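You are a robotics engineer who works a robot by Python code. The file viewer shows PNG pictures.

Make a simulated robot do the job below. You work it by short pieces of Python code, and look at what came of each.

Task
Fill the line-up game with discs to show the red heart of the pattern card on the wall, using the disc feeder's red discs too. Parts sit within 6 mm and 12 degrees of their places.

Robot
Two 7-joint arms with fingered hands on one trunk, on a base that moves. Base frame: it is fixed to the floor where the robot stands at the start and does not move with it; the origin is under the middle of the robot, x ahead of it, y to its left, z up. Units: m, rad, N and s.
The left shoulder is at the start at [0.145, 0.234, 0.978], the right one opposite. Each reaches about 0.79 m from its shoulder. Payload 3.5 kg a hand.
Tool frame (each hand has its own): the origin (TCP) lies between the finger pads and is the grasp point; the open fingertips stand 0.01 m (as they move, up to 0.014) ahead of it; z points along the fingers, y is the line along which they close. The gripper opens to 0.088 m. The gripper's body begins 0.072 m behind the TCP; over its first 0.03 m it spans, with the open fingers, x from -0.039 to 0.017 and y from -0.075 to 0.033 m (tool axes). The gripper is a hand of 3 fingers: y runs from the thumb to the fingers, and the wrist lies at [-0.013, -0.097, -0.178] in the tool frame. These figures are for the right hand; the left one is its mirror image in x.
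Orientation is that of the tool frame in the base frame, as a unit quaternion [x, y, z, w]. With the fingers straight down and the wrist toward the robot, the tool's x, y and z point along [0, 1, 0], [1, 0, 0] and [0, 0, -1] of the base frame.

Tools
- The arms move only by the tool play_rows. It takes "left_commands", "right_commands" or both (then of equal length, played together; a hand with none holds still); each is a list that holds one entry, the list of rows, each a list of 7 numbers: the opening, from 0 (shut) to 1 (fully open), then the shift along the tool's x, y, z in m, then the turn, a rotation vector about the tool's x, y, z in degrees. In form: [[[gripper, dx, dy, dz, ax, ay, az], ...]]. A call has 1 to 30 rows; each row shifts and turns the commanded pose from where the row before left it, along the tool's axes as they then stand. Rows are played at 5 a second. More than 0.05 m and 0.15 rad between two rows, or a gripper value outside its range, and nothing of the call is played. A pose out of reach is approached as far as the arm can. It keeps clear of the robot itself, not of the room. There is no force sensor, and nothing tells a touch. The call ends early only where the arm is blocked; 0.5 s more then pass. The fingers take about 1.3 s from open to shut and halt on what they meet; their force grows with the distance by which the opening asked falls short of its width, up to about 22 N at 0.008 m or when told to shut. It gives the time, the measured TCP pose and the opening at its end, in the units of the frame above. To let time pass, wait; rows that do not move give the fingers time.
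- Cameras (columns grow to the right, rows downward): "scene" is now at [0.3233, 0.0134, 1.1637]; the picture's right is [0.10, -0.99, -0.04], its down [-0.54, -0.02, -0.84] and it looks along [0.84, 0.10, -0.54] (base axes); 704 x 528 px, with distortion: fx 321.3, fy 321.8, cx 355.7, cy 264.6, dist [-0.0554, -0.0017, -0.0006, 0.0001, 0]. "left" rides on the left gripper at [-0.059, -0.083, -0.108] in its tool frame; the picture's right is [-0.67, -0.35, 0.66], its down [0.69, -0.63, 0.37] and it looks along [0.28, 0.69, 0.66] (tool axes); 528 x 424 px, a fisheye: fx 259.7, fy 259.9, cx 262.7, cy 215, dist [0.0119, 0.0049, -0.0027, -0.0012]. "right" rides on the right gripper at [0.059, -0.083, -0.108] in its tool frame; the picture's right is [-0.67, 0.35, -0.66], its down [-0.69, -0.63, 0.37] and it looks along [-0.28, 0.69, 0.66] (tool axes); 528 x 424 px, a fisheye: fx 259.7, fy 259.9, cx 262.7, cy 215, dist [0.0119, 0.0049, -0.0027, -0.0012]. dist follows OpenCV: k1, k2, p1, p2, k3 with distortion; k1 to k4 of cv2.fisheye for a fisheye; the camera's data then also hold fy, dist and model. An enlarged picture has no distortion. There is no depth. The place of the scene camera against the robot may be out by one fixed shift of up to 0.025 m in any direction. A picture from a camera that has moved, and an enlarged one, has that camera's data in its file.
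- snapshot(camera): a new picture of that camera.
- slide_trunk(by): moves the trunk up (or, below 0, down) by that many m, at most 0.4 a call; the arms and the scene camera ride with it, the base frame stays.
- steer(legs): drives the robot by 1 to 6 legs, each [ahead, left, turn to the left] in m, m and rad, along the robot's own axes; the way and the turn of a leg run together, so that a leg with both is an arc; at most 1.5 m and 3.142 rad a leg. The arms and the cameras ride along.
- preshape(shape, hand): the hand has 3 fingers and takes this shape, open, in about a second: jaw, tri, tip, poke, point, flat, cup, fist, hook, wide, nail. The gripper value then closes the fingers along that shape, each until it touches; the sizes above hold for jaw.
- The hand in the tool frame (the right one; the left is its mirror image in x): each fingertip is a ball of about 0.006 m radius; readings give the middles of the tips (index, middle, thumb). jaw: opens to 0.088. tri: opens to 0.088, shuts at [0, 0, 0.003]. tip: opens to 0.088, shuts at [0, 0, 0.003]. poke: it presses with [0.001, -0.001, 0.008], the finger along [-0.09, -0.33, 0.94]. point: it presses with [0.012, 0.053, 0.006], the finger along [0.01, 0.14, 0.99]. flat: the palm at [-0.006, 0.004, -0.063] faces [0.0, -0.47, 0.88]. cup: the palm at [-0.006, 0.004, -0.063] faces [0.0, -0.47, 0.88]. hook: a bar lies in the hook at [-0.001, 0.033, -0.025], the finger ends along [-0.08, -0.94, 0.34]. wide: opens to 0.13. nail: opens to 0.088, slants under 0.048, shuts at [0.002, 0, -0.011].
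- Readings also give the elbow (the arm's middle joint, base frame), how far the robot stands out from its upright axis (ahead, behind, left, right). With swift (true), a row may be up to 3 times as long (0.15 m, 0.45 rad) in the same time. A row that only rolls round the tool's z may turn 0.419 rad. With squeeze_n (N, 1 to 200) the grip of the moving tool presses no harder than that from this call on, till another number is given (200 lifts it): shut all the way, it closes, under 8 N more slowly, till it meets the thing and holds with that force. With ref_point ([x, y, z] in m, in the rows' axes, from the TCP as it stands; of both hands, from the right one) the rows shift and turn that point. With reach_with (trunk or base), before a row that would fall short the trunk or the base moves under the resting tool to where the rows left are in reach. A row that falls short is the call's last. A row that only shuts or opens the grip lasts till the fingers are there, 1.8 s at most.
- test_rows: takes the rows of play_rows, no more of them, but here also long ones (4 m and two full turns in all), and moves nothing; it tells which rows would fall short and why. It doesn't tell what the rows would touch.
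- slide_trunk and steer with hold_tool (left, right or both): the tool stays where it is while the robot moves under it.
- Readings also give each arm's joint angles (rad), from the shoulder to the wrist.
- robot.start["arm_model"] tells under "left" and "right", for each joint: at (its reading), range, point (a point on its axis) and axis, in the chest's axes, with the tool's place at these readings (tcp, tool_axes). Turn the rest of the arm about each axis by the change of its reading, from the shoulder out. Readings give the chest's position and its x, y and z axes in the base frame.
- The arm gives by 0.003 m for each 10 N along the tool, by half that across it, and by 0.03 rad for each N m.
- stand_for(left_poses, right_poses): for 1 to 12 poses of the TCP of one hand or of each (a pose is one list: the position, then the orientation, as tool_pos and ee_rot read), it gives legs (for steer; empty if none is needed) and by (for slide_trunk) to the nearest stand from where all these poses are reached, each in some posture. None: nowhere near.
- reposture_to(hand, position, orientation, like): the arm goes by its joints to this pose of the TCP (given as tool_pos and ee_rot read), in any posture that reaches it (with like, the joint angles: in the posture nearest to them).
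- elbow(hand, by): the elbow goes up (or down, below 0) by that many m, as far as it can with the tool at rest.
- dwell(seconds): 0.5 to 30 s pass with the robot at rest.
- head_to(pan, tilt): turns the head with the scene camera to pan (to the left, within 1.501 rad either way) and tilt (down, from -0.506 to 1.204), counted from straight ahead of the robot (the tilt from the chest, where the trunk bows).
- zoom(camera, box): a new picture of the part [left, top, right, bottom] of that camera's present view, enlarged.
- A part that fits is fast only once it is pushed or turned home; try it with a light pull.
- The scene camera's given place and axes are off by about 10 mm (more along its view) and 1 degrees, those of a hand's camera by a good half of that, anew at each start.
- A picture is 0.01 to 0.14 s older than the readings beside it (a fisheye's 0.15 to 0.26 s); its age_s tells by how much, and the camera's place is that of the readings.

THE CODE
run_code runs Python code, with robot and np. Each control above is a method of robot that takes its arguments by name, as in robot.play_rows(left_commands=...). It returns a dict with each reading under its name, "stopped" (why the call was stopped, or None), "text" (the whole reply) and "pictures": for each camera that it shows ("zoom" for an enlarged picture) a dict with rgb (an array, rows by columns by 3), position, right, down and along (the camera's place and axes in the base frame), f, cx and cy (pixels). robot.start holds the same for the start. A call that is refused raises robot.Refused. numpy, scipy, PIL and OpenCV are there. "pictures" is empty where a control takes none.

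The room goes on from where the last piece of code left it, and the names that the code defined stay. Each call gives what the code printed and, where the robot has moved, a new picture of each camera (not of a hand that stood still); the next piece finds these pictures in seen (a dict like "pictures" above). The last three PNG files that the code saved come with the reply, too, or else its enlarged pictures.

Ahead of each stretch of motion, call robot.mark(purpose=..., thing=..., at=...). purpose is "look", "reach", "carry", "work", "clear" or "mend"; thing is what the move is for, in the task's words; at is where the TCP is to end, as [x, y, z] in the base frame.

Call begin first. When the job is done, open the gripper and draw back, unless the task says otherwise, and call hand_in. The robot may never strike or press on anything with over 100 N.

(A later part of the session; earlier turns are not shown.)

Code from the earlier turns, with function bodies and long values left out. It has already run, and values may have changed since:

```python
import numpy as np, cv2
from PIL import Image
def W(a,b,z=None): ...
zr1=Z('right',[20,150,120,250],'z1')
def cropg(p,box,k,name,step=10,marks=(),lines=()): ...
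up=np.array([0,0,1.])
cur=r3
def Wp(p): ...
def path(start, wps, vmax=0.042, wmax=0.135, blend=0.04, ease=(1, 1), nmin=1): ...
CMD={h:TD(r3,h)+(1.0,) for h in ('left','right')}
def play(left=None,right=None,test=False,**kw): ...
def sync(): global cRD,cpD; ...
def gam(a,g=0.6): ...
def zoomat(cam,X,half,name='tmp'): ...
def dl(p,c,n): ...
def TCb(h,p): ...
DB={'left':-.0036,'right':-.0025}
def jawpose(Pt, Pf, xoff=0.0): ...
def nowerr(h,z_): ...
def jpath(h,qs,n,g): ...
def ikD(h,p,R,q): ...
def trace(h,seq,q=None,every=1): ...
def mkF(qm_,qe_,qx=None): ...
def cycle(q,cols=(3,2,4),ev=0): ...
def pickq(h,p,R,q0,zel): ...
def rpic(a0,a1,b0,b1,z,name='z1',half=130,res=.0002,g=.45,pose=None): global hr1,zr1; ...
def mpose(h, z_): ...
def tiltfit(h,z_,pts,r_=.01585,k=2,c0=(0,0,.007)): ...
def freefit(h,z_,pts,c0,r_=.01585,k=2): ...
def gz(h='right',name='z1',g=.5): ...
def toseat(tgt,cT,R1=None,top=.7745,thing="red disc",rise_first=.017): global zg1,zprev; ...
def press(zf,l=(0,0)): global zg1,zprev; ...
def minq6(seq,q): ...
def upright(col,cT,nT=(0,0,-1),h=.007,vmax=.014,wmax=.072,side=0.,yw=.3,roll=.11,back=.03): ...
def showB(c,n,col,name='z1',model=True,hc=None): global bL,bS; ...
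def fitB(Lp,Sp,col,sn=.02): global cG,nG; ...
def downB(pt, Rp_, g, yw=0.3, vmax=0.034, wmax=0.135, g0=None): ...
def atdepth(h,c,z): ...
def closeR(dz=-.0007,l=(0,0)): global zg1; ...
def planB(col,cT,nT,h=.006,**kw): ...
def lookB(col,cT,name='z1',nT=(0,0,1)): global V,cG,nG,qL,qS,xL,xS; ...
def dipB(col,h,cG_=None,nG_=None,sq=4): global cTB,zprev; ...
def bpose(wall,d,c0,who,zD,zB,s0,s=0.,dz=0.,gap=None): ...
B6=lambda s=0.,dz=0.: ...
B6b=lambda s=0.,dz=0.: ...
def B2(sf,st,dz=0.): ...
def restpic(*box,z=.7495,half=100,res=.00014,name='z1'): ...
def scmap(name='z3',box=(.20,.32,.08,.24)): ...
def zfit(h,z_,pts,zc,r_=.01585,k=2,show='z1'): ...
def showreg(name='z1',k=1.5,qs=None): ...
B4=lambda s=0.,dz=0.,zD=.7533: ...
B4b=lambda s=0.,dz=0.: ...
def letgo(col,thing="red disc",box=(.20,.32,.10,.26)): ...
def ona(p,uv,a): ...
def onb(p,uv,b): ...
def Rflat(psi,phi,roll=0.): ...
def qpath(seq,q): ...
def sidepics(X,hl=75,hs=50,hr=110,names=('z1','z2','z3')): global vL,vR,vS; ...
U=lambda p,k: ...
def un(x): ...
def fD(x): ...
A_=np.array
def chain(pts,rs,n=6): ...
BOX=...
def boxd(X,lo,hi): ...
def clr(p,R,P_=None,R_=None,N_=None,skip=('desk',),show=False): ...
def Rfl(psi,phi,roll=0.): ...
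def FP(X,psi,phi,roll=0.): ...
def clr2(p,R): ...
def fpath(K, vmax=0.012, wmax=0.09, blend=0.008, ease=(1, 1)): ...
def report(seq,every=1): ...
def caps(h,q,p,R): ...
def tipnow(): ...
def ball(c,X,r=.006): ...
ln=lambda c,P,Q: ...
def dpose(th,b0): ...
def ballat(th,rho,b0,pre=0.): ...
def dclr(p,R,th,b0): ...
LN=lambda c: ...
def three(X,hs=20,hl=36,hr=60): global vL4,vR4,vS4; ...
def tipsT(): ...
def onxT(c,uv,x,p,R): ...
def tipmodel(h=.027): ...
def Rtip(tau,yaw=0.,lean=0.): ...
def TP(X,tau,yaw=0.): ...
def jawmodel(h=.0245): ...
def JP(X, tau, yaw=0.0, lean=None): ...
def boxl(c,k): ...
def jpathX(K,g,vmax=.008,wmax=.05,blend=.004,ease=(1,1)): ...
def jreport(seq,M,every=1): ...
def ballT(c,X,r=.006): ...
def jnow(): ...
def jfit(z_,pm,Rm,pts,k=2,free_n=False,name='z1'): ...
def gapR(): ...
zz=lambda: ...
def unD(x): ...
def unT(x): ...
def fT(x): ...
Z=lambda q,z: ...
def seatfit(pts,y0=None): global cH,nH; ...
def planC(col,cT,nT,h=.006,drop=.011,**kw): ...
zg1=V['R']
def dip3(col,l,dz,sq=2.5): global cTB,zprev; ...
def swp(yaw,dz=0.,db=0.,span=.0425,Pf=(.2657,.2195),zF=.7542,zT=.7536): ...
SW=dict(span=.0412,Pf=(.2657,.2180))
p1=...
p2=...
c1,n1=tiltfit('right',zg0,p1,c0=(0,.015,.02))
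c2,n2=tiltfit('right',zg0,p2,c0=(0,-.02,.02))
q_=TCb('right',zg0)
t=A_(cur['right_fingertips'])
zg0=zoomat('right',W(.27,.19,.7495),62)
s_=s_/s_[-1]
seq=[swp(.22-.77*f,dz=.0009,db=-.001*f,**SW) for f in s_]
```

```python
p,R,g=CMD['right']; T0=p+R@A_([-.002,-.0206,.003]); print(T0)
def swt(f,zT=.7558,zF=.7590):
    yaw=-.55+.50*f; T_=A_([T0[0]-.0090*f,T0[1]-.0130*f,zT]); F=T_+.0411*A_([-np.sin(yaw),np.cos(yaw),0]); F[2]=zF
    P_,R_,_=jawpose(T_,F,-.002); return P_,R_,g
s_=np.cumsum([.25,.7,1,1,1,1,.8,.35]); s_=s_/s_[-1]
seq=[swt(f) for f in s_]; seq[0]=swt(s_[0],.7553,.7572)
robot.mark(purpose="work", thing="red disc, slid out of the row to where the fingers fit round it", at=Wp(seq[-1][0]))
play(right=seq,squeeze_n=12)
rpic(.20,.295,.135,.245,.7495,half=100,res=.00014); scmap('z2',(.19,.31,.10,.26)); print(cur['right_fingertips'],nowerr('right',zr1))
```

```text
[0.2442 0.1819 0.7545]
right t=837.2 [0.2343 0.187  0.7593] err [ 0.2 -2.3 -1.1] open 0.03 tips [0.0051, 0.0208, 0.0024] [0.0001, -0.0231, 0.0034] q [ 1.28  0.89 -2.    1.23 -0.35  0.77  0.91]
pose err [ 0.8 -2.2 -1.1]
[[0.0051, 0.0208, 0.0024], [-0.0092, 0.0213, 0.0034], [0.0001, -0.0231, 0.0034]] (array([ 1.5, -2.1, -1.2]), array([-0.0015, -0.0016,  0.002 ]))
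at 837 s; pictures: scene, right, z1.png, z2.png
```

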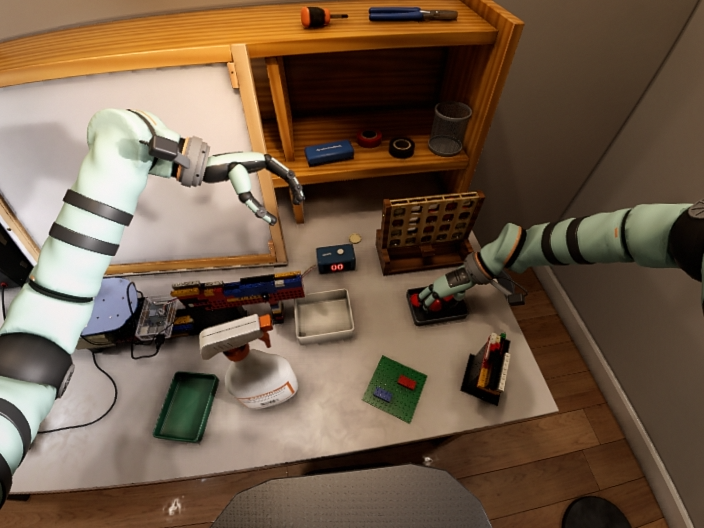

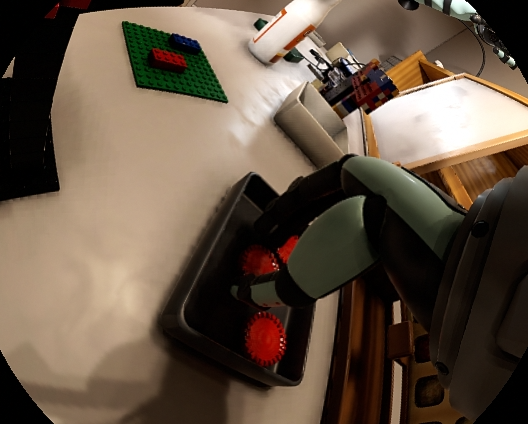

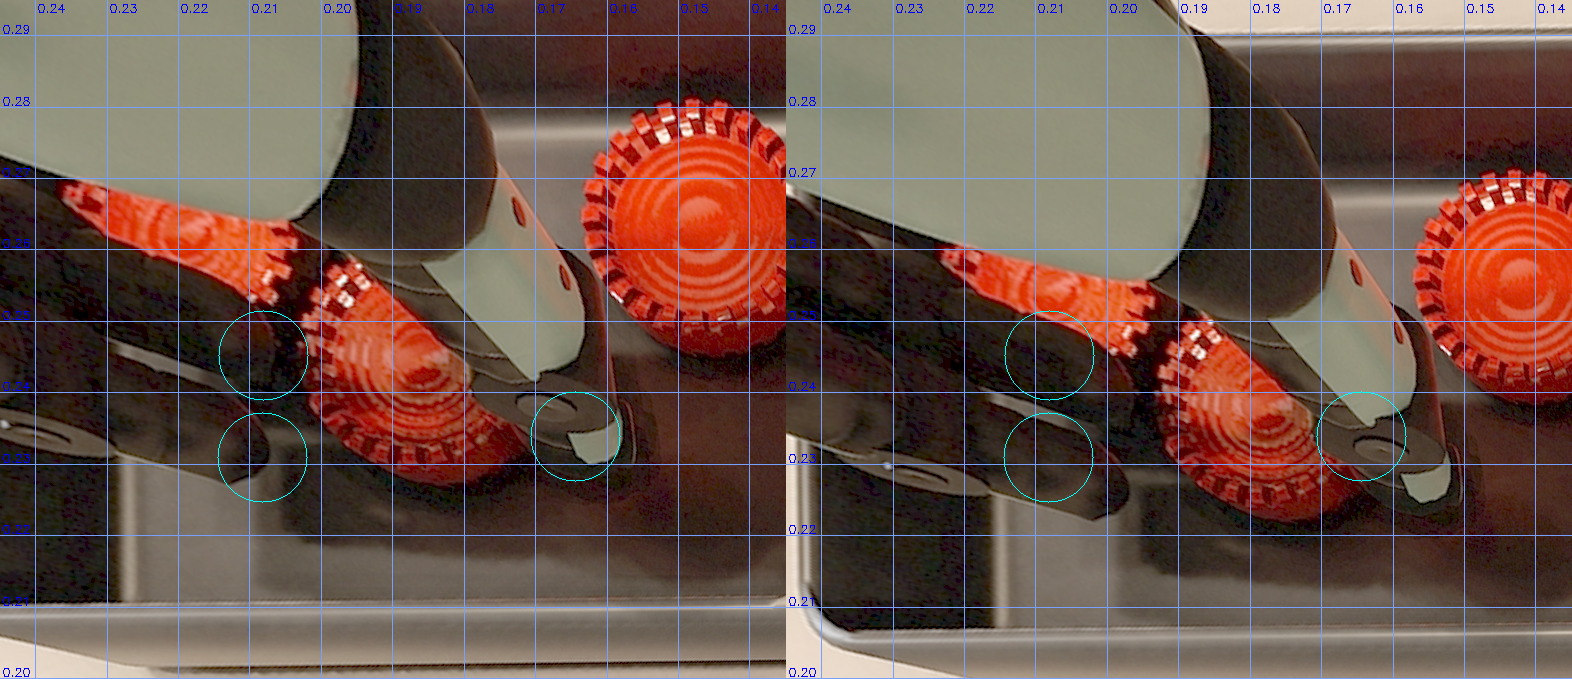

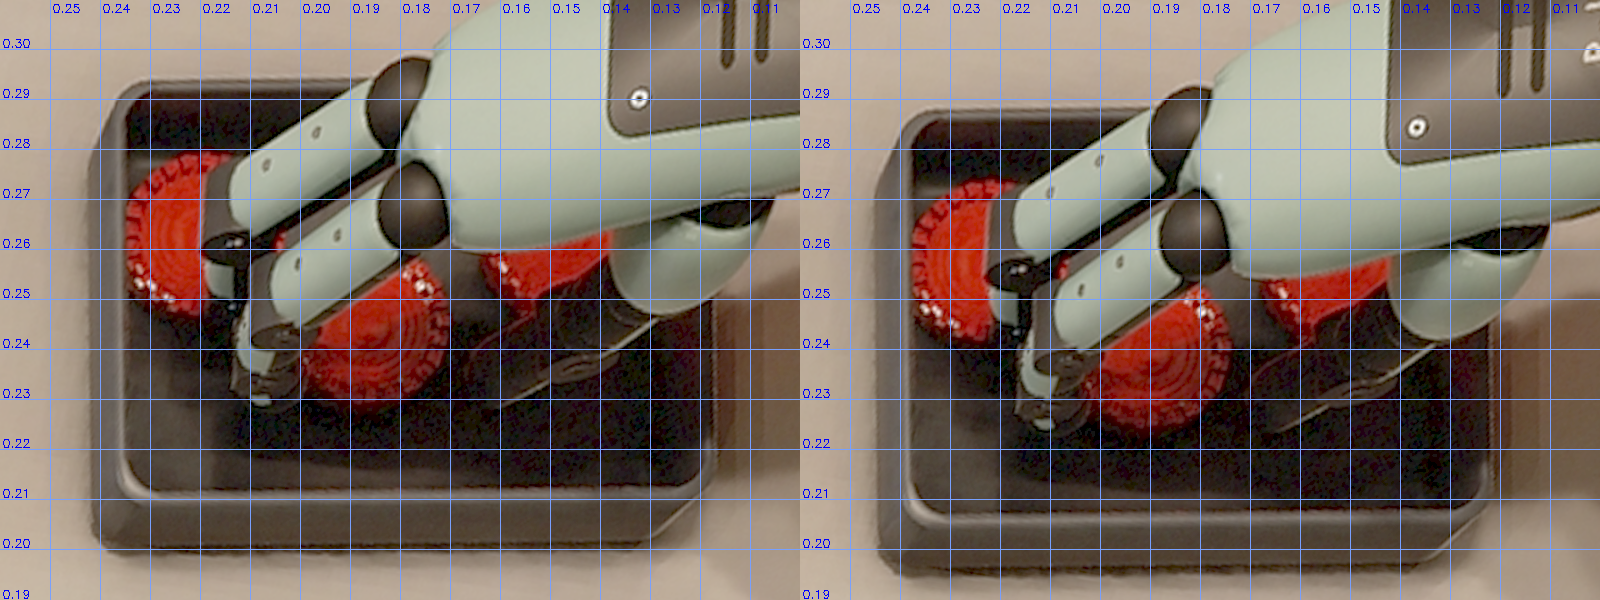

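```python
def settray(a0,a1,b0,b1):
    BOX['tfar']=((a1-.0035,b0,.74),(a1,b1,.7595)); BOX['tnear']=((a0,b0,.74),(a0+.0035,b1,.7595)); BOX['tleft']=((a0,b1-.0035,.74),(a1,b1,.7595)); BOX['tright']=((a0,b0,.74),(a1,b0+.0035,.7595))
settray(.2055,.2895,.1225,.2405)
def thp(a,b,z,span=.073,yaw=.08):
    T_=A_([a,b,z]); return jawpose(T_,T_+span*A_([-np.sin(yaw),np.cos(yaw),0]),0.)
p,R,g=CMD['right']; h0=thp(.2700,.1895,.7725); h1=thp(.2700,.1895,.7532); h2=thp(.2565,.1880,.7532)
robot.mark(purpose="work", thing="red disc, pushed by its rim to where the fingers fit round it", at=Wp(h2[0]))
seq=path(CMD['right'],[(p+A_([.004,.002,.0135]),R,g),h0,h1],vmax=.013,wmax=.07,blend=.005)
seq=[(p_,R_,g if i<2 else h0[2]) for i,(p_,R_,_) in enumerate(seq)]
seq+=path(h1,[h2],vmax=.0045,ease=(.6,1))
for s_ in seq: print(np.round(s_[0],4),round(s_[2],2),end=''); clr(s_[0],s_[1],*jawmodel(.0064+.0435*s_[2]),show=True)
sync(); trace('right',seq,None,0)
```

```text
[0.2353 0.1898 0.7641] 0.33    tnear 16.6(index), tleft 18.1(index), desk 21.7(thumb), tright 27.6(thumb), lego 31.4(cam)
[0.239  0.1924 0.7729] 0.33    tleft 19.8(index), tnear 22.3(index), desk 30.6(thumb), tfar 31.2(middle), tright 34.4(thumb)
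[0.2464 0.2011 0.7743] 0.69    tleft 6.7(index), tfar 25.4(middle), tnear 29.5(index), desk 31.9(thumb), tright 32.4(thumb)
[0.2543 0.2105 0.7748] 0.69    tleft 7.9(index), tfar 20.3(middle), desk 33.1(thumb), tnear 36.1(index), tright 41.3(thumb)
[0.2621 0.2199 0.7752] 0.69    tleft 13.7(index), tfar 18.3(thumb), desk 34.4(thumb), tnear 44.3(index), tright 50.5(thumb)
[0.267  0.2258 0.7709] 0.69    tfar 11.5(thumb), tleft 16.4(index), desk 30.6(thumb), tnear 49.2(index), tright 54.3(thumb)
[0.2671 0.2259 0.7601] 0.69    tfar 8.9(thumb), tleft 15.2(index), desk 19.8(thumb), tnear 48.5(index), tright 50.8(thumb)
[0.2671 0.2259 0.7562] 0.69    tfar 8.2(thumb), tleft 15.2(index), desk 15.9(thumb), tnear 48.4(index), tright 49.9(thumb)
[0.2653 0.2257 0.7562] 0.69    tfar 10.0(thumb), tleft 15.0(index), desk 15.9(thumb), tnear 46.8(index), tright 49.7(thumb)
[0.2615 0.2253 0.7562] 0.69    tfar 13.6(thumb), tleft 14.6(index), desk 15.9(thumb), tnear 43.2(index), tright 49.3(thumb)
[0.2578 0.2248 0.7562] 0.69    tleft 14.2(index), desk 15.9(thumb), tfar 17.4(thumb), tnear 39.7(index), tright 48.9(thumb)
[0.2546 0.2245 0.7562] 0.69    tleft 13.8(index), desk 15.9(thumb), tfar 20.5(thumb), tnear 36.8(index), tright 48.6(thumb)
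[0.2536 0.2244 0.7562] 0.69    tleft 13.7(index), desk 15.9(thumb), tfar 21.5(thumb), tnear 35.8(index), tright 48.5(thumb)
right 13 rows lego 0.015 margin 0.49 dq 0.05 err 0.0001 [ 1.36  0.73 -2.08  1.13 -0.42  0.81  0.97] elbow [0.09 0.06 1.15]
at 837 s; pictures: none, as the robot has not moved
```

```python
seq=path(CMD['right'],[(p+A_([.004,.002,.0135]),R,g),h0],vmax=.013,wmax=.07,blend=.005,ease=(1,.7))
seq=[(p_,R_,g if i<2 else h0[2]) for i,(p_,R_,_) in enumerate(seq)]
seq+=[thp(.2700,.1895,z) for z in (.7655,.758,.754,.7532)]+path(h1,[h2],vmax=.0045,ease=(.6,1))
play(right=seq,squeeze_n=12)
rpic(.20,.295,.135,.245,.7495,half=100,res=.00014); scmap('z2',(.19,.31,.10,.26)); print(cur['right_fingertips'],nowerr('right',zr1))
```

```text
right t=840.5 [0.2541 0.2234 0.7543] err [ 0.5 -0.9 -1.9] open 0.0625 tips [0.0055, 0.0362, 0.0035] [-0.0005, -0.0375, 0.0031] q [ 1.35  0.72 -2.07  1.09 -0.44  0.84  0.96]
pose err [ 1.2 -1.2 -2.1]
[[0.0055, 0.0362, 0.0035], [-0.0085, 0.0352, 0.0035], [-0.0005, -0.0375, 0.0031]] (array([ 1.9, -1.5, -2.3]), array([-0.0045,  0.0033,  0.0053]))
at 841 s; pictures: scene, right, z1.png, z2.png
```

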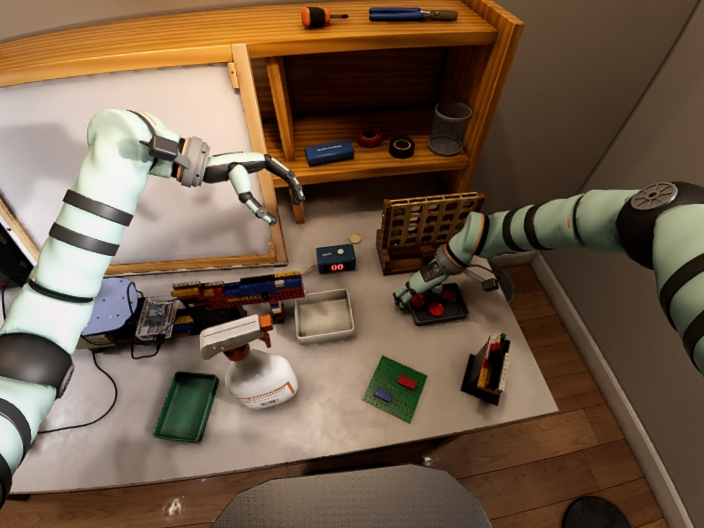

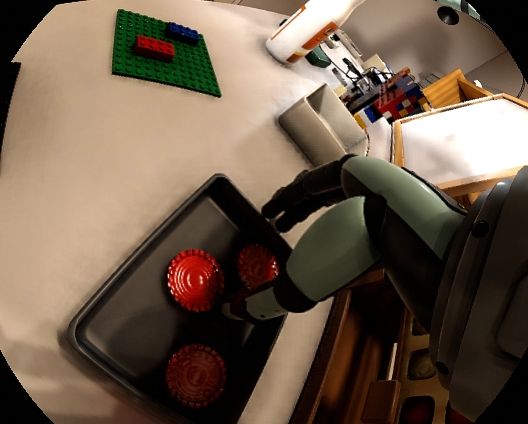

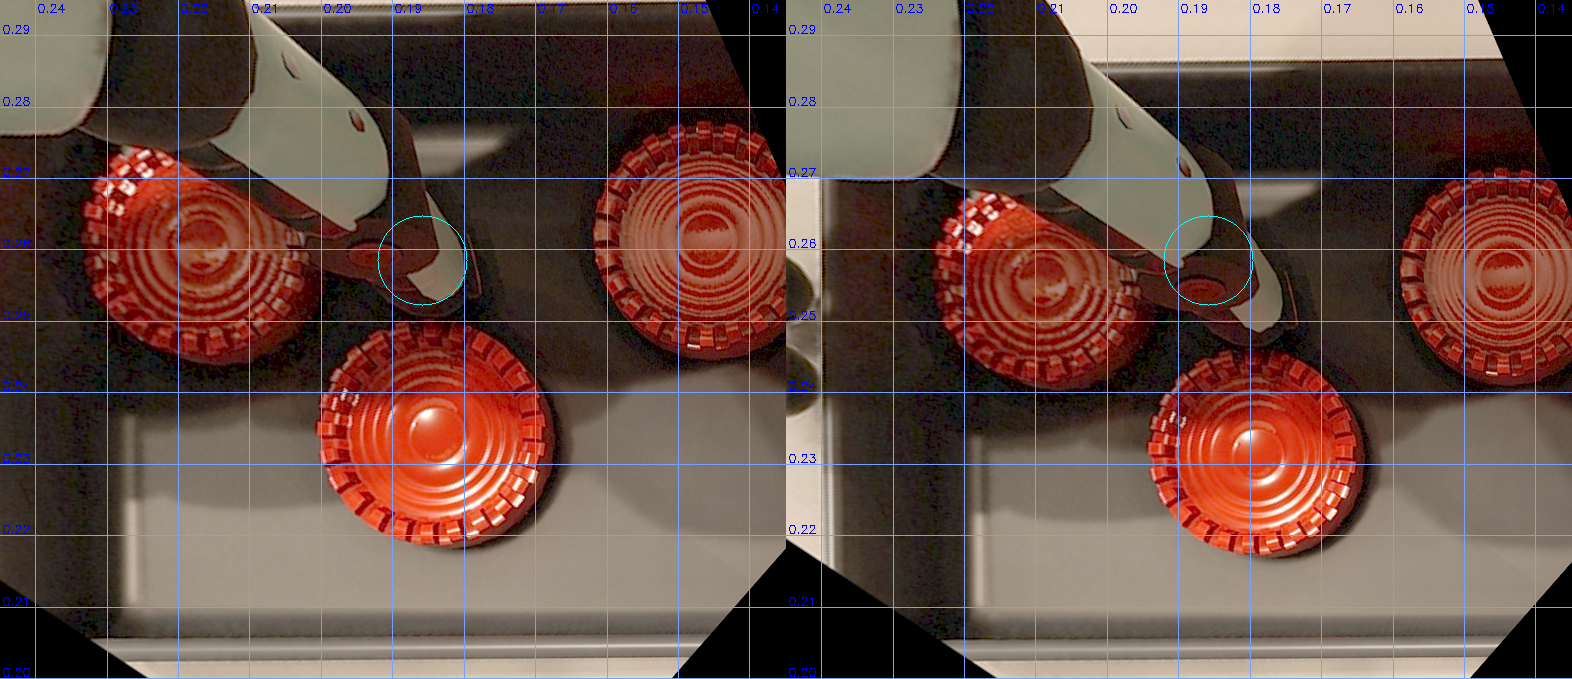

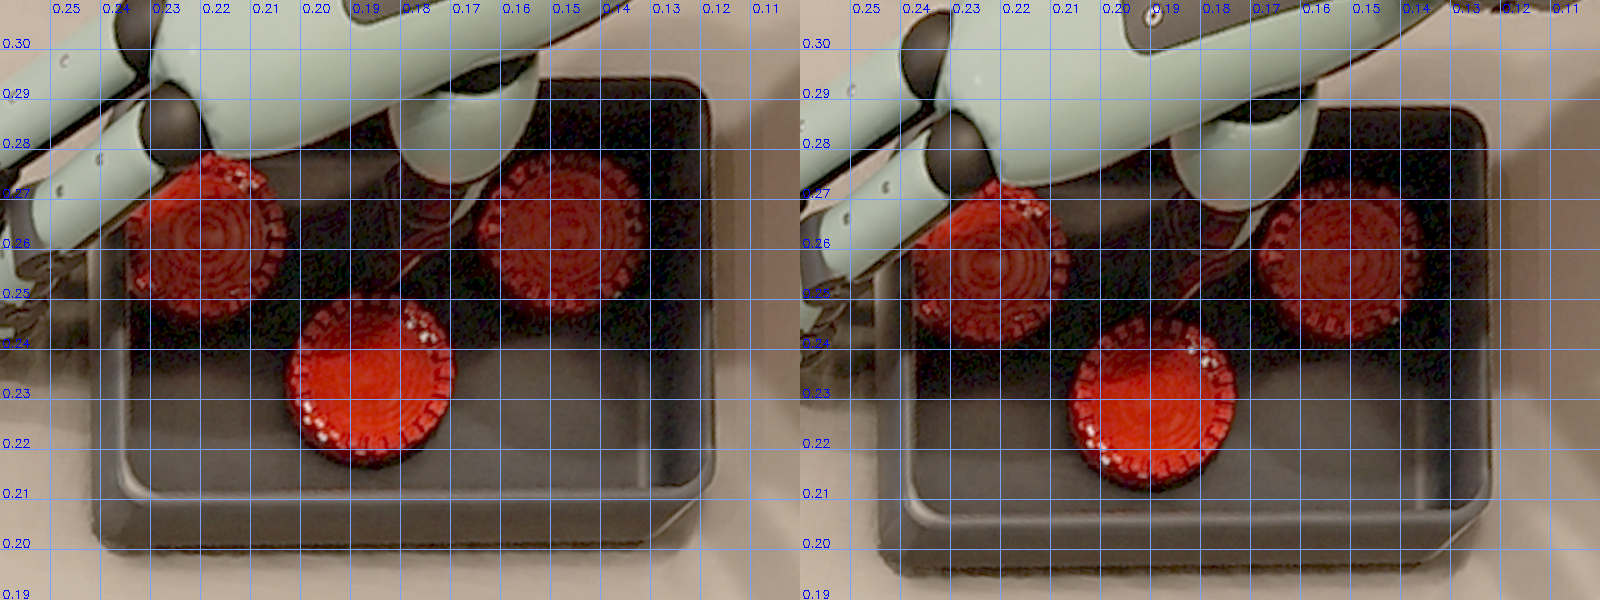

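```python
p,R,g=CMD['right']; RG=Rtip(0,.16,0); c=A_([.2342-.001,.1845+.0007,0]); pg=c-RG@A_([-.0018,0,0]); Z=lambda q,z:np.array([q[0],q[1],z])
robot.mark(purpose="reach", thing="red disc in the black tray", at=Wp(Z(pg,.7535)))
seq=path(CMD['right'],[(Z(p+A_([.001,0,0]),.7755),R,g),(Z(pg,.7745),RG,g),(Z(pg,.7615),RG,g)],vmax=.012,wmax=.07,blend=.005)
seq=[(p_,R_,g if i<2 else .41) for i,(p_,R_,_) in enumerate(seq)]; seq.insert(-1,(Z(pg,.7635),RG,.41))
for s_ in seq: print(np.round(s_[0],4),round(s_[2],2),end=''); clr(s_[0],s_[1],*jawmodel(.0064+.0435*s_[2]),show=True)
```

```text
[0.2537 0.2244 0.7594] 0.69    tleft 13.7(index), desk 19.1(thumb), tfar 21.9(thumb), tnear 36.0(index), tright 49.1(thumb)
[0.2542 0.2244 0.7685] 0.69    tleft 14.3(index), tfar 23.0(thumb), desk 28.3(thumb), tnear 36.7(index), tright 52.0(thumb)
[0.2526 0.2211 0.7753] 0.41    tleft 6.3(index), tfar 22.2(middle), tnear 32.8(index), desk 35.0(thumb), lego 58.3(cam)
[0.2473 0.212  0.7752] 0.41    tleft 5.5(middle), tfar 26.9(middle), tnear 27.1(index), desk 34.9(thumb), tright 52.1(thumb)
[0.2419 0.2028 0.775 ] 0.41    tleft 8.3(middle), tnear 21.6(index), tfar 32.4(middle), desk 34.7(thumb), tright 44.2(thumb)
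[0.2365 0.1936 0.7747] 0.41    tleft 15.0(middle), tnear 16.3(index), desk 34.4(thumb), tright 36.6(thumb), tfar 38.0(middle)
[0.232  0.1859 0.7728] 0.41    tnear 11.1(index), tleft 20.7(middle), tright 29.2(thumb), desk 32.5(thumb), tfar 42.4(middle)
[0.2314 0.1849 0.7647] 0.41    tnear 7.7(index), tleft 17.7(middle), tright 23.8(thumb), desk 24.4(thumb), tfar 42.1(middle)
[0.2314 0.1849 0.7635] 0.41    tnear 7.5(index), tleft 17.2(middle), tright 23.1(thumb), desk 23.2(thumb), tfar 42.1(middle)
[0.2314 0.1849 0.7615] 0.41    tnear 7.0(index), tleft 16.2(middle), desk 21.2(thumb), tright 22.0(thumb), tfar 42.1(middle)
at 841 s; pictures: none, as the robot has not moved
```

```python
seq[2]=(seq[2][0]+up*.001,seq[2][1],g); seq[3]=(seq[3][0]+up*.001,seq[3][1],.41); seq[1]=(seq[1][0]+up*.002,seq[1][1],g); del seq[-2]
play(right=seq,squeeze_n=12); zg0=gz(); restpic(.20,.295,.135,.245,name='z2')
```

```text
right t=842.6 [0.232  0.1838 0.7602] err [ 0.6 -1.1 -1.3] open 0.0356 tips [0.0051, 0.0239, 0.0034] [0.0006, -0.0248, 0.0035] q [ 1.35  0.83 -2.07  1.17 -0.48  0.9   0.85]
(array([ 1.2, -1.2, -1.9]), array([-0.0013,  0.0021,  0.0043])) [[0.0051, 0.0239, 0.0034], [-0.0091, 0.0241, 0.0031], [0.0006, -0.0248, 0.0035]]
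pose err [ 1.2 -1.2 -1.9]
at 843 s; pictures: scene, right, z1.png, z2.png
```

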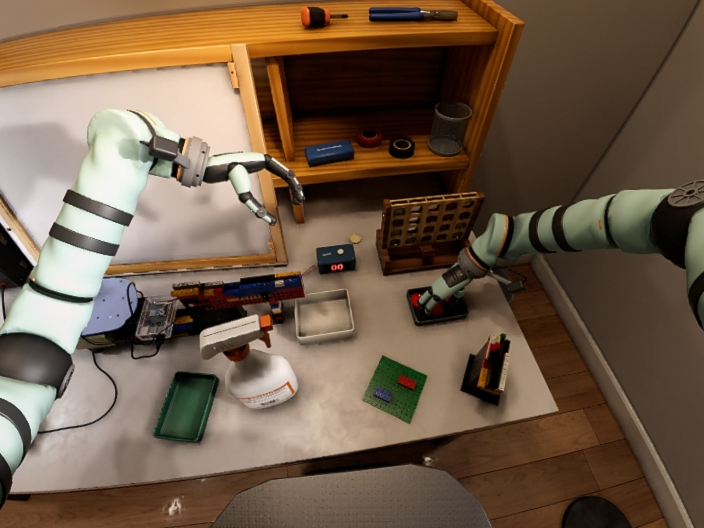

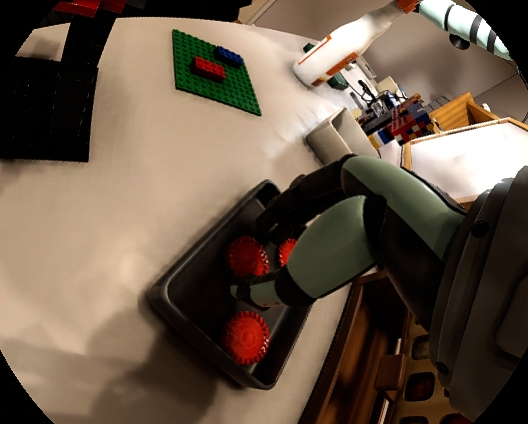

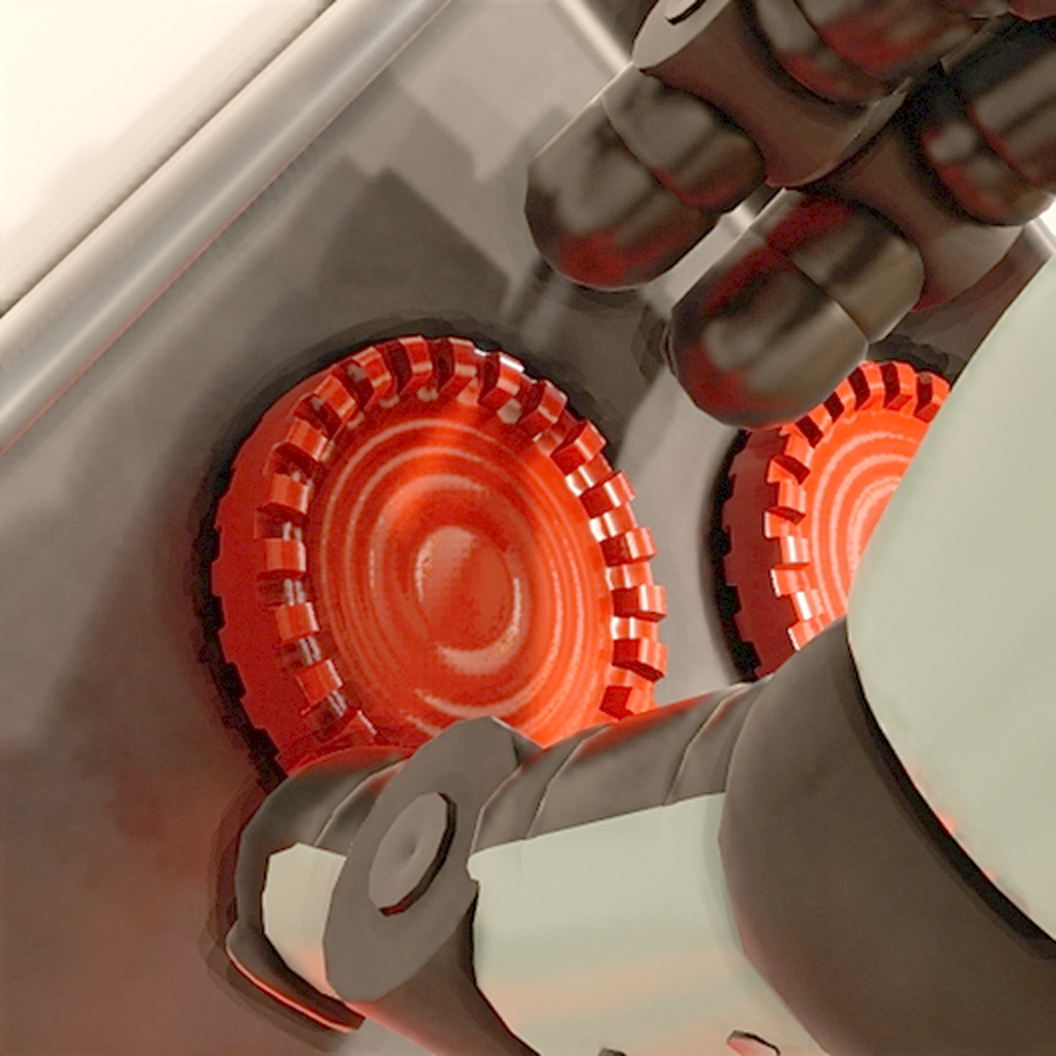

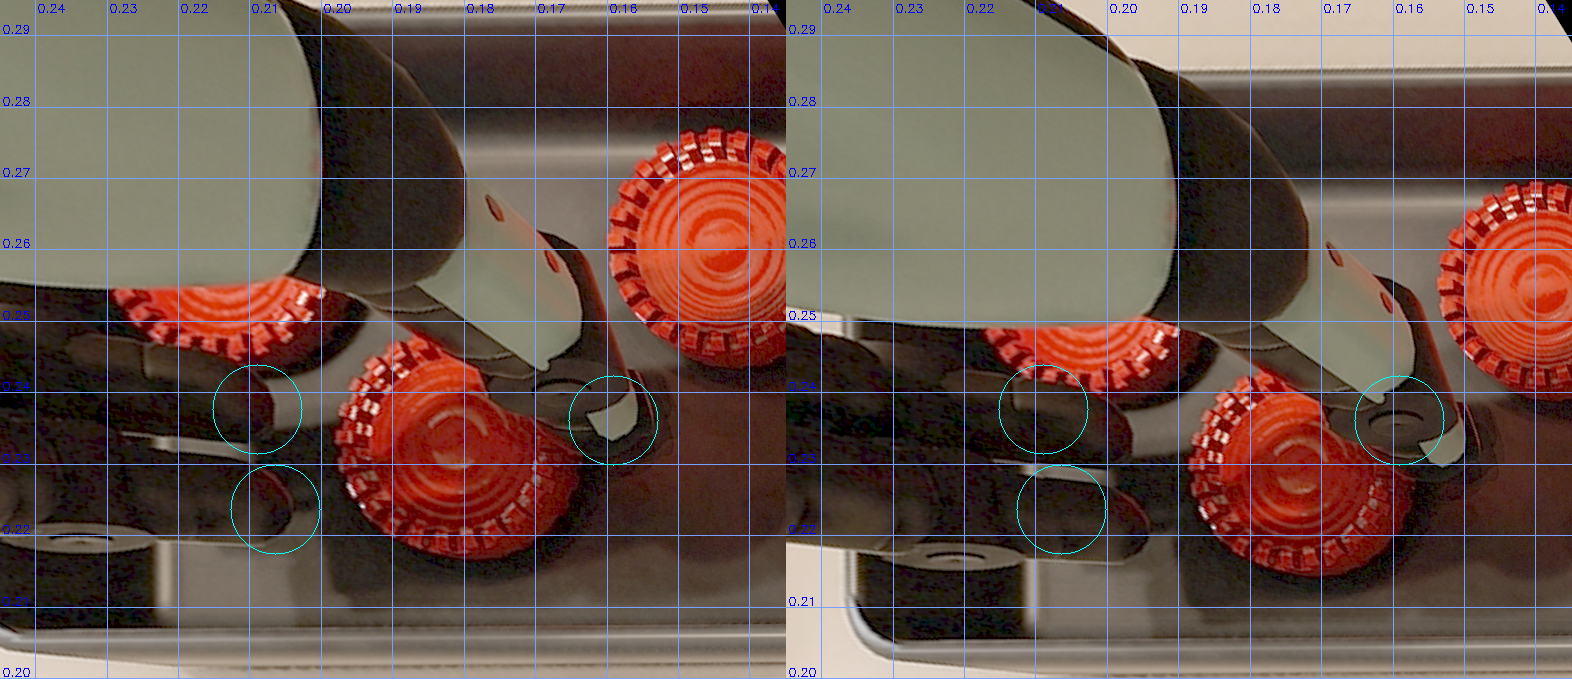

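```python
pts=[(378,346),(425,337),(472,342),(521,362),(566,396),(603,437),(632,487),(651,535),(665,597),(666,660),(655,705),(330,368),(300,398),(275,450),(258,515),(265,570),(276,630),(297,690),(312,725)]
cT,nT=tiltfit('right',zg0,pts,c0=(0,0,.014)); cT2=zfit('right',zg0,pts,.7467)
```

```text
level fit [-1.58  0.07 15.06] rms 1.07 desk [0.2335 0.1841 0.7451]
fixed-depth fit [-1.34 -0.41 14.49] rms 1.15 desk [0.2337 0.1835 0.7454]
at 843 s; pictures: z1.png
```

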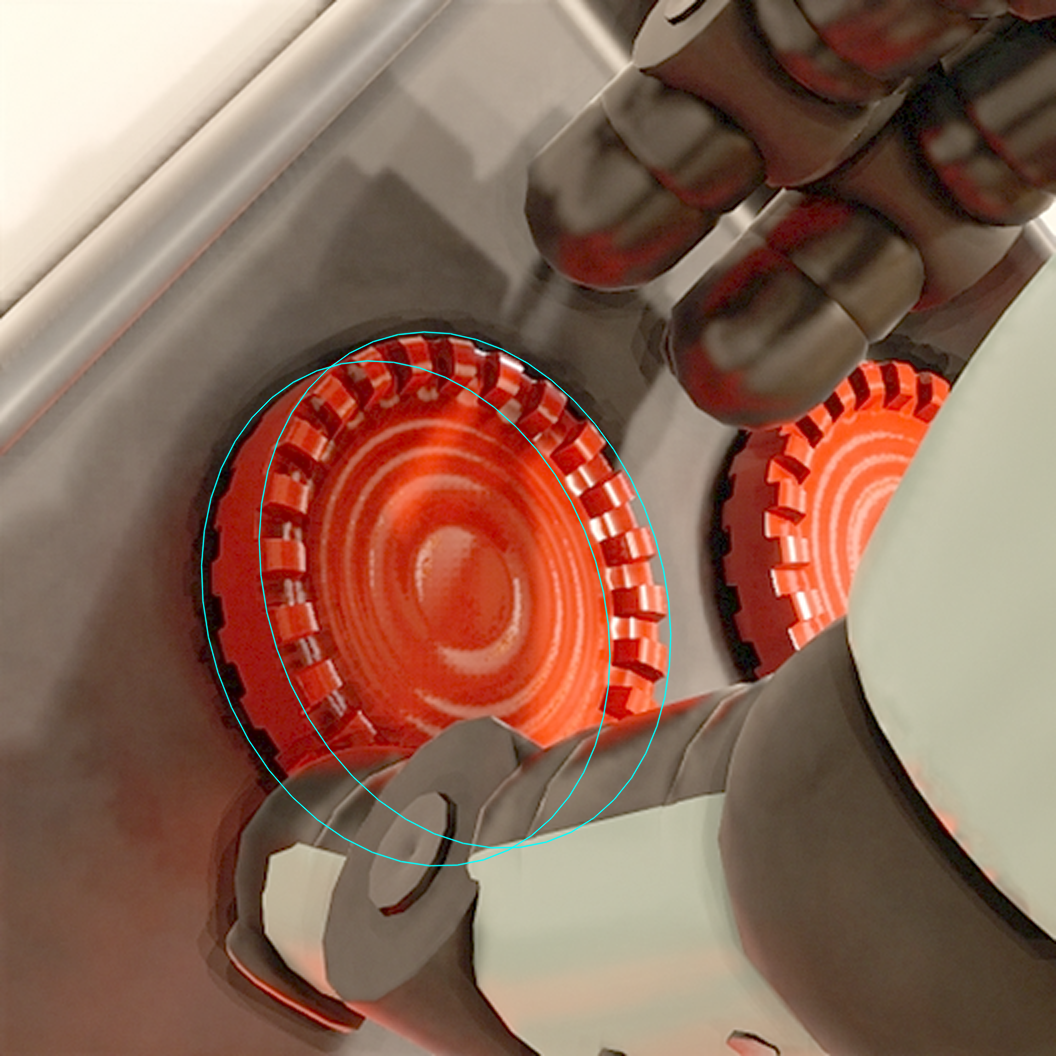

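```python
def downclose(z,l=(0,0)):
    global zg1
    p,R,g=CMD['right']; pg=p+R@A_([l[0],l[1],0]); dz=p[2]-z; Z=lambda z_:(A_([pg[0],pg[1],z_]),R)
    play(right=[(*Z(z+dz*f),g) for f in (.75,.4,.12,0)],squeeze_n=12); closeR(0)
downclose(.7533,(.0004,-.0002)); print(gapR())
```

```text
right t=843.6 [0.2307 0.1822 0.7528] err [-0.3 -2.4 -0.5] open 0.0353 tips [0.0051, 0.0239, 0.0034] [0.0006, -0.0248, 0.0035] q [ 1.33  0.81 -2.07  1.13 -0.48  0.91  0.83]
right t=844.9 [0.2311 0.1822 0.7531] err [ 0.  -2.5 -0.5] open 0.0256 tips [0.0054, 0.0204, 0.0044] [-0.0001, -0.0214, 0.0031] q [ 1.33  0.81 -2.07  1.13 -0.48  0.91  0.83]
(array([ 3.8, -1. , -0.7]), array([0.0002, 0.0011, 0.0063])) [[0.0054, 0.0204, 0.0044], [-0.0094, 0.0205, 0.004], [-0.0001, -0.0214, 0.0031]]
0.041800000000000004
at 845 s; pictures: scene, right, z1.png
```

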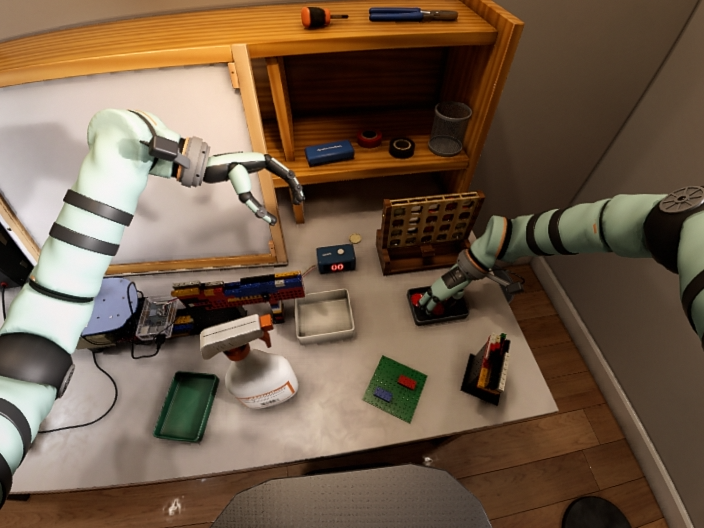

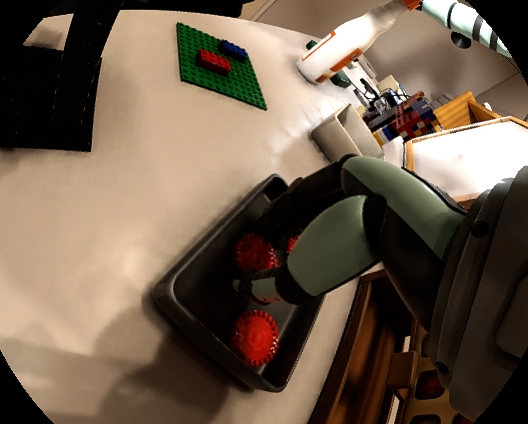

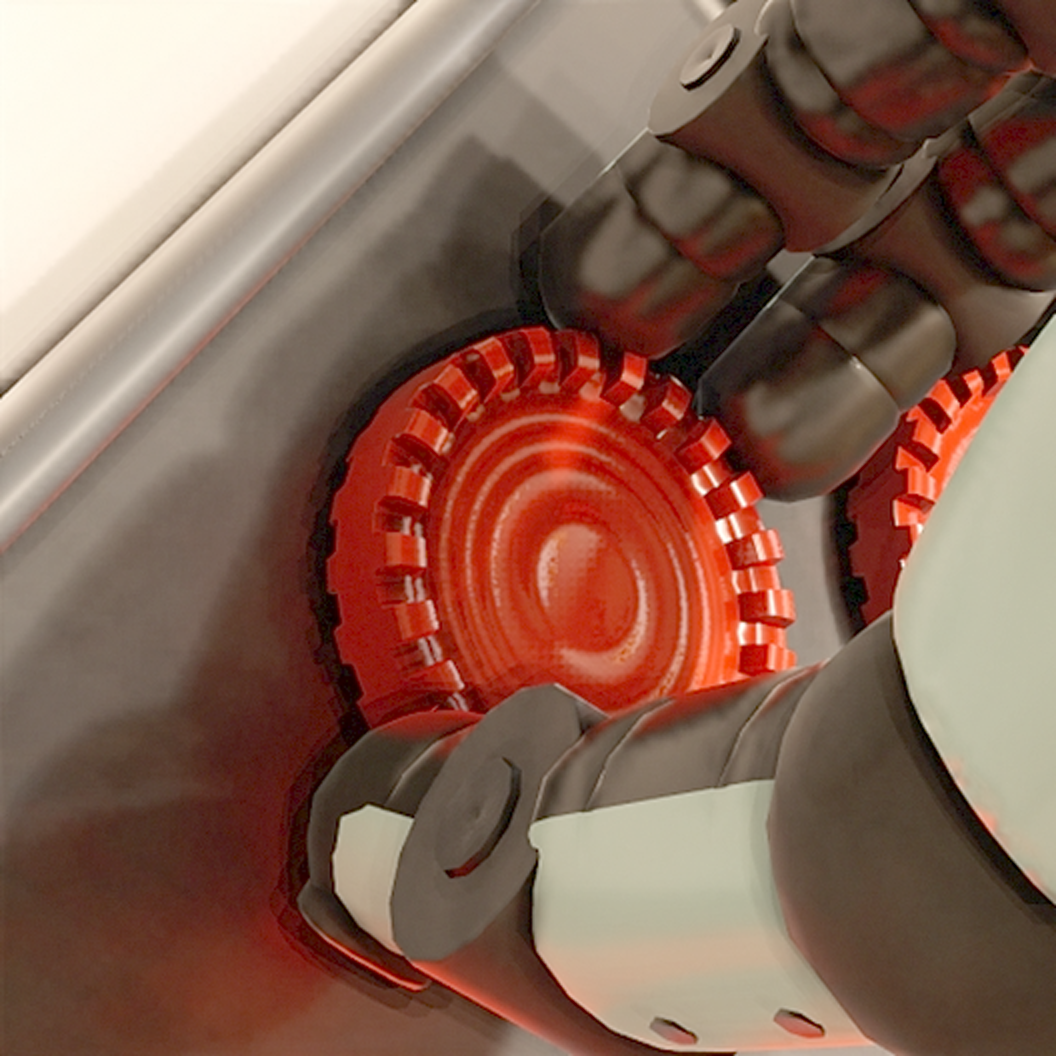

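```python
sync(); q0=A_(cur['right_joint angles']); sv=CMD['right']
for tgt,yaw in (((.2765,.2335),0.),((.2170,.2335),.16)):
    R1=Rtip(0,yaw,0); pe=np.array([*tgt,0])-R1@np.array([-.0022,-.001,0]); pe[2]=.7688
    qs=trace('right',path(sv,[(pe,R1,0)]),q0,0); CMD['right']=(pe,R1,0)
    for yw in (.35,.5,.65):
        s0,K,kw2=upright(2,(-.003,-.002,.0055),nT=(0,0,-1),h=.006,yw=yw,vmax=.0148,wmax=.079,back=.022,roll=.12); seq=s0+path(s0[-1],K,**kw2)
        Q=qpath(seq,qs); print('   ',tgt,yw,'min q6 %.2f'%Q[:,5].min(),'at',Q[:,5].argmin(),'clr %.3f'%min(clr(s_[0],s_[1],*jawmodel(.021)) for s_ in seq[3:-2]),end=' '); trace('right',seq,qs,0)
    CMD['right']=sv
```

```text
right 4 rows lego 0.031 margin 0.50 dq 0.08 err 0.0001 [ 1.38  0.71 -2.06  1.1  -0.41  0.79  1.06] elbow [0.1  0.07 1.15]
    (0.2765, 0.2335) 0.35 min q6 0.20 at 21 clr 0.015 right 28 rows lego 0.043 margin 0.50 dq 0.11 err 0.0001 [ 0.47  0.65 -0.49  1.46 -0.47  0.31 -0.41] elbow [-0.06  0.03  0.98]
    (0.2765, 0.2335) 0.5 min q6 0.23 at 25 clr 0.015 right 30 rows lego 0.045 margin 0.50 dq 0.10 err 0.0001 [ 0.48  0.68 -0.53  1.46 -0.31  0.3  -0.54] elbow [-0.06  0.02  0.98]
    (0.2765, 0.2335) 0.65 min q6 0.25 at 28 clr 0.015 right 32 rows lego 0.047 margin 0.50 dq 0.10 err 0.0001 [ 0.49  0.7  -0.57  1.46 -0.19  0.3  -0.63] elbow [-0.05  0.02  0.99]
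right 3 rows lego 0.015 margin 0.47 dq 0.11 err 0.0000 [ 1.41  0.81 -2.1   1.36 -0.46  0.7   1.01] elbow [0.09 0.04 1.17]
    (0.217, 0.2335) 0.35 min q6 0.20 at 22 clr 0.015 right 28 rows lego 0.017 margin 0.46 dq 0.11 err 0.0001 [ 0.47  0.65 -0.5   1.46 -0.44  0.31 -0.44] elbow [-0.06  0.02  0.98]
    (0.217, 0.2335) 0.5 min q6 0.24 at 25 clr 0.015 right 30 rows lego 0.017 margin 0.46 dq 0.10 err 0.0001 [ 0.48  0.68 -0.54  1.46 -0.28  0.3  -0.56] elbow [-0.06  0.02  0.98]
    (0.217, 0.2335) 0.65 min q6 0.25 at 28 clr 0.015 right 32 rows lego 0.017 margin 0.46 dq 0.10 err 0.0002 [ 0.5   0.7  -0.57  1.46 -0.16  0.3  -0.66] elbow [-0.05  0.02  0.99]
at 845 s; pictures: none, as the robot has not moved
```

```python
toseat((.2755,.2340),(-.0022,-.001),R1=Rtip(0,0,0),top=.7762,rise_first=.008)
rpic(.235,.315,.18,.28,.7595,half=90,res=.00013); print(gapR(),cur['right_fingertips'])
```

```text
[[0.2311, 0.1847, 0.7551], [0.2311, 0.1847, 0.7576], [0.2325, 0.1863, 0.7623], [0.2353, 0.1897, 0.771], [0.2401, 0.1955, 0.7749], [0.2465, 0.2031, 0.7751], [0.2529, 0.2107, 0.7754], [0.2593, 0.2183, 0.7756], [0.2656, 0.2258, 0.7759], [0.2713, 0.2326, 0.7761], [0.2733, 0.235, 0.7762]]
right 11 rows lego 0.030 margin 0.49 dq 0.04 err 0.0001 [ 1.4   0.73 -2.07  1.13 -0.41  0.78  1.08] elbow [0.1  0.06 1.16]
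right t=847.7 [0.273  0.234  0.7733] err [-0.3 -1.  -2.9] open 0.0279 tips [0.0051, 0.0186, 0.0033] [-0.0005, -0.0208, 0.0017] q [ 1.4   0.72 -2.06  1.1  -0.42  0.79  1.08]
pose err [ 0.8 -0.8 -3.2]
0.0394 [[0.0051, 0.0186, 0.0033], [-0.01, 0.02, 0.0026], [-0.0005, -0.0208, 0.0017]]
at 848 s; pictures: scene, right, z2.png, z1.png
```

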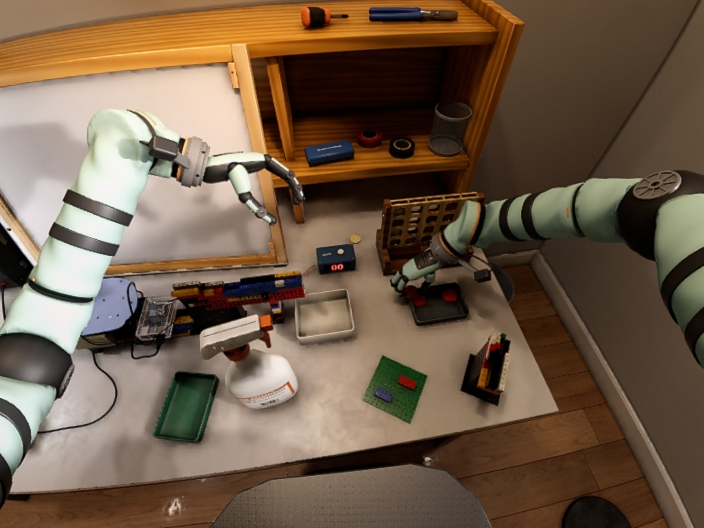

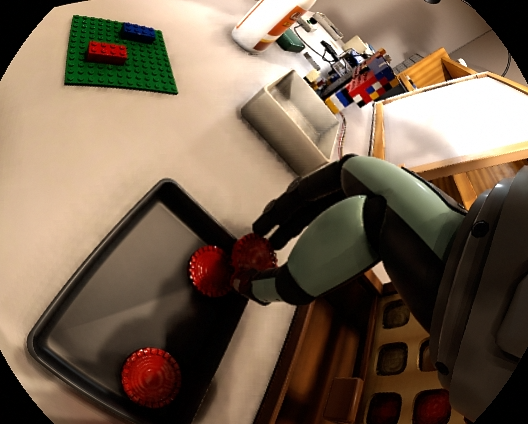

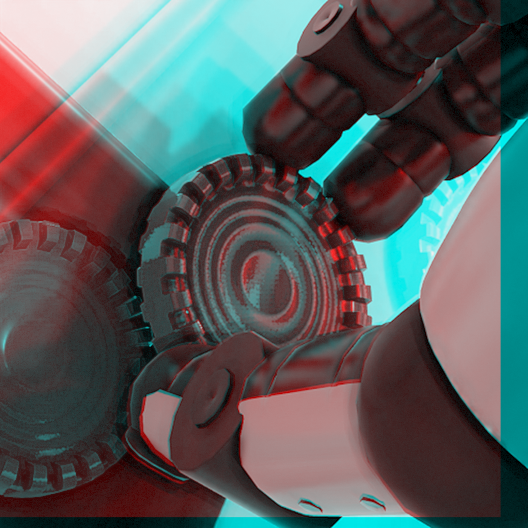

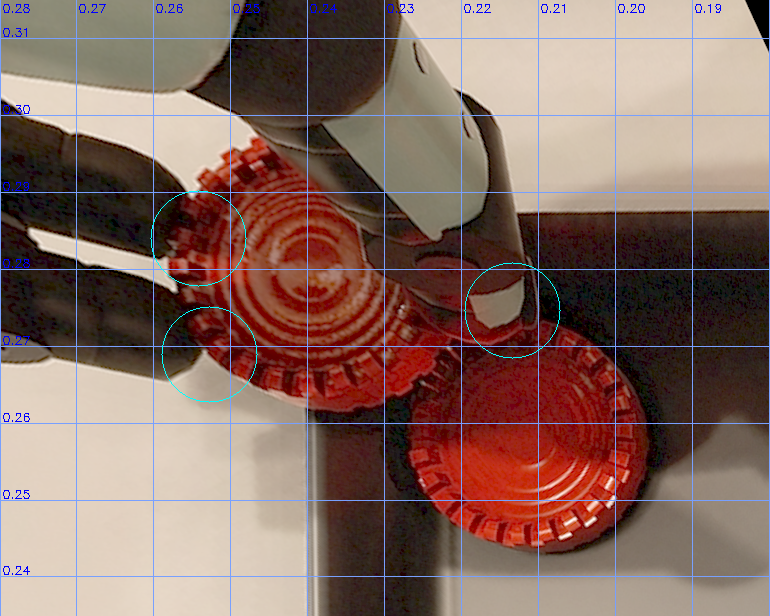

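```python
press(.7686,(0,.0003)); print(gapR())
```

```text
right t=848.5 [0.2749 0.2343 0.7683] err [ 1.6 -1.  -0.3] open 0.0282 tips [0.0052, 0.0182, 0.0033] [-0.0005, -0.0208, 0.0017] q [ 1.38  0.71 -2.05  1.08 -0.42  0.8   1.06]
(array([ 1.3, -0.6, -3.1]), array([-0.0031,  0.0009,  0.0016])) [[0.0052, 0.0182, 0.0033], [-0.0098, 0.0189, 0.0034], [-0.0005, -0.0208, 0.0017]]
0.039
at 849 s; pictures: scene, right, z1.png, z2.png
```

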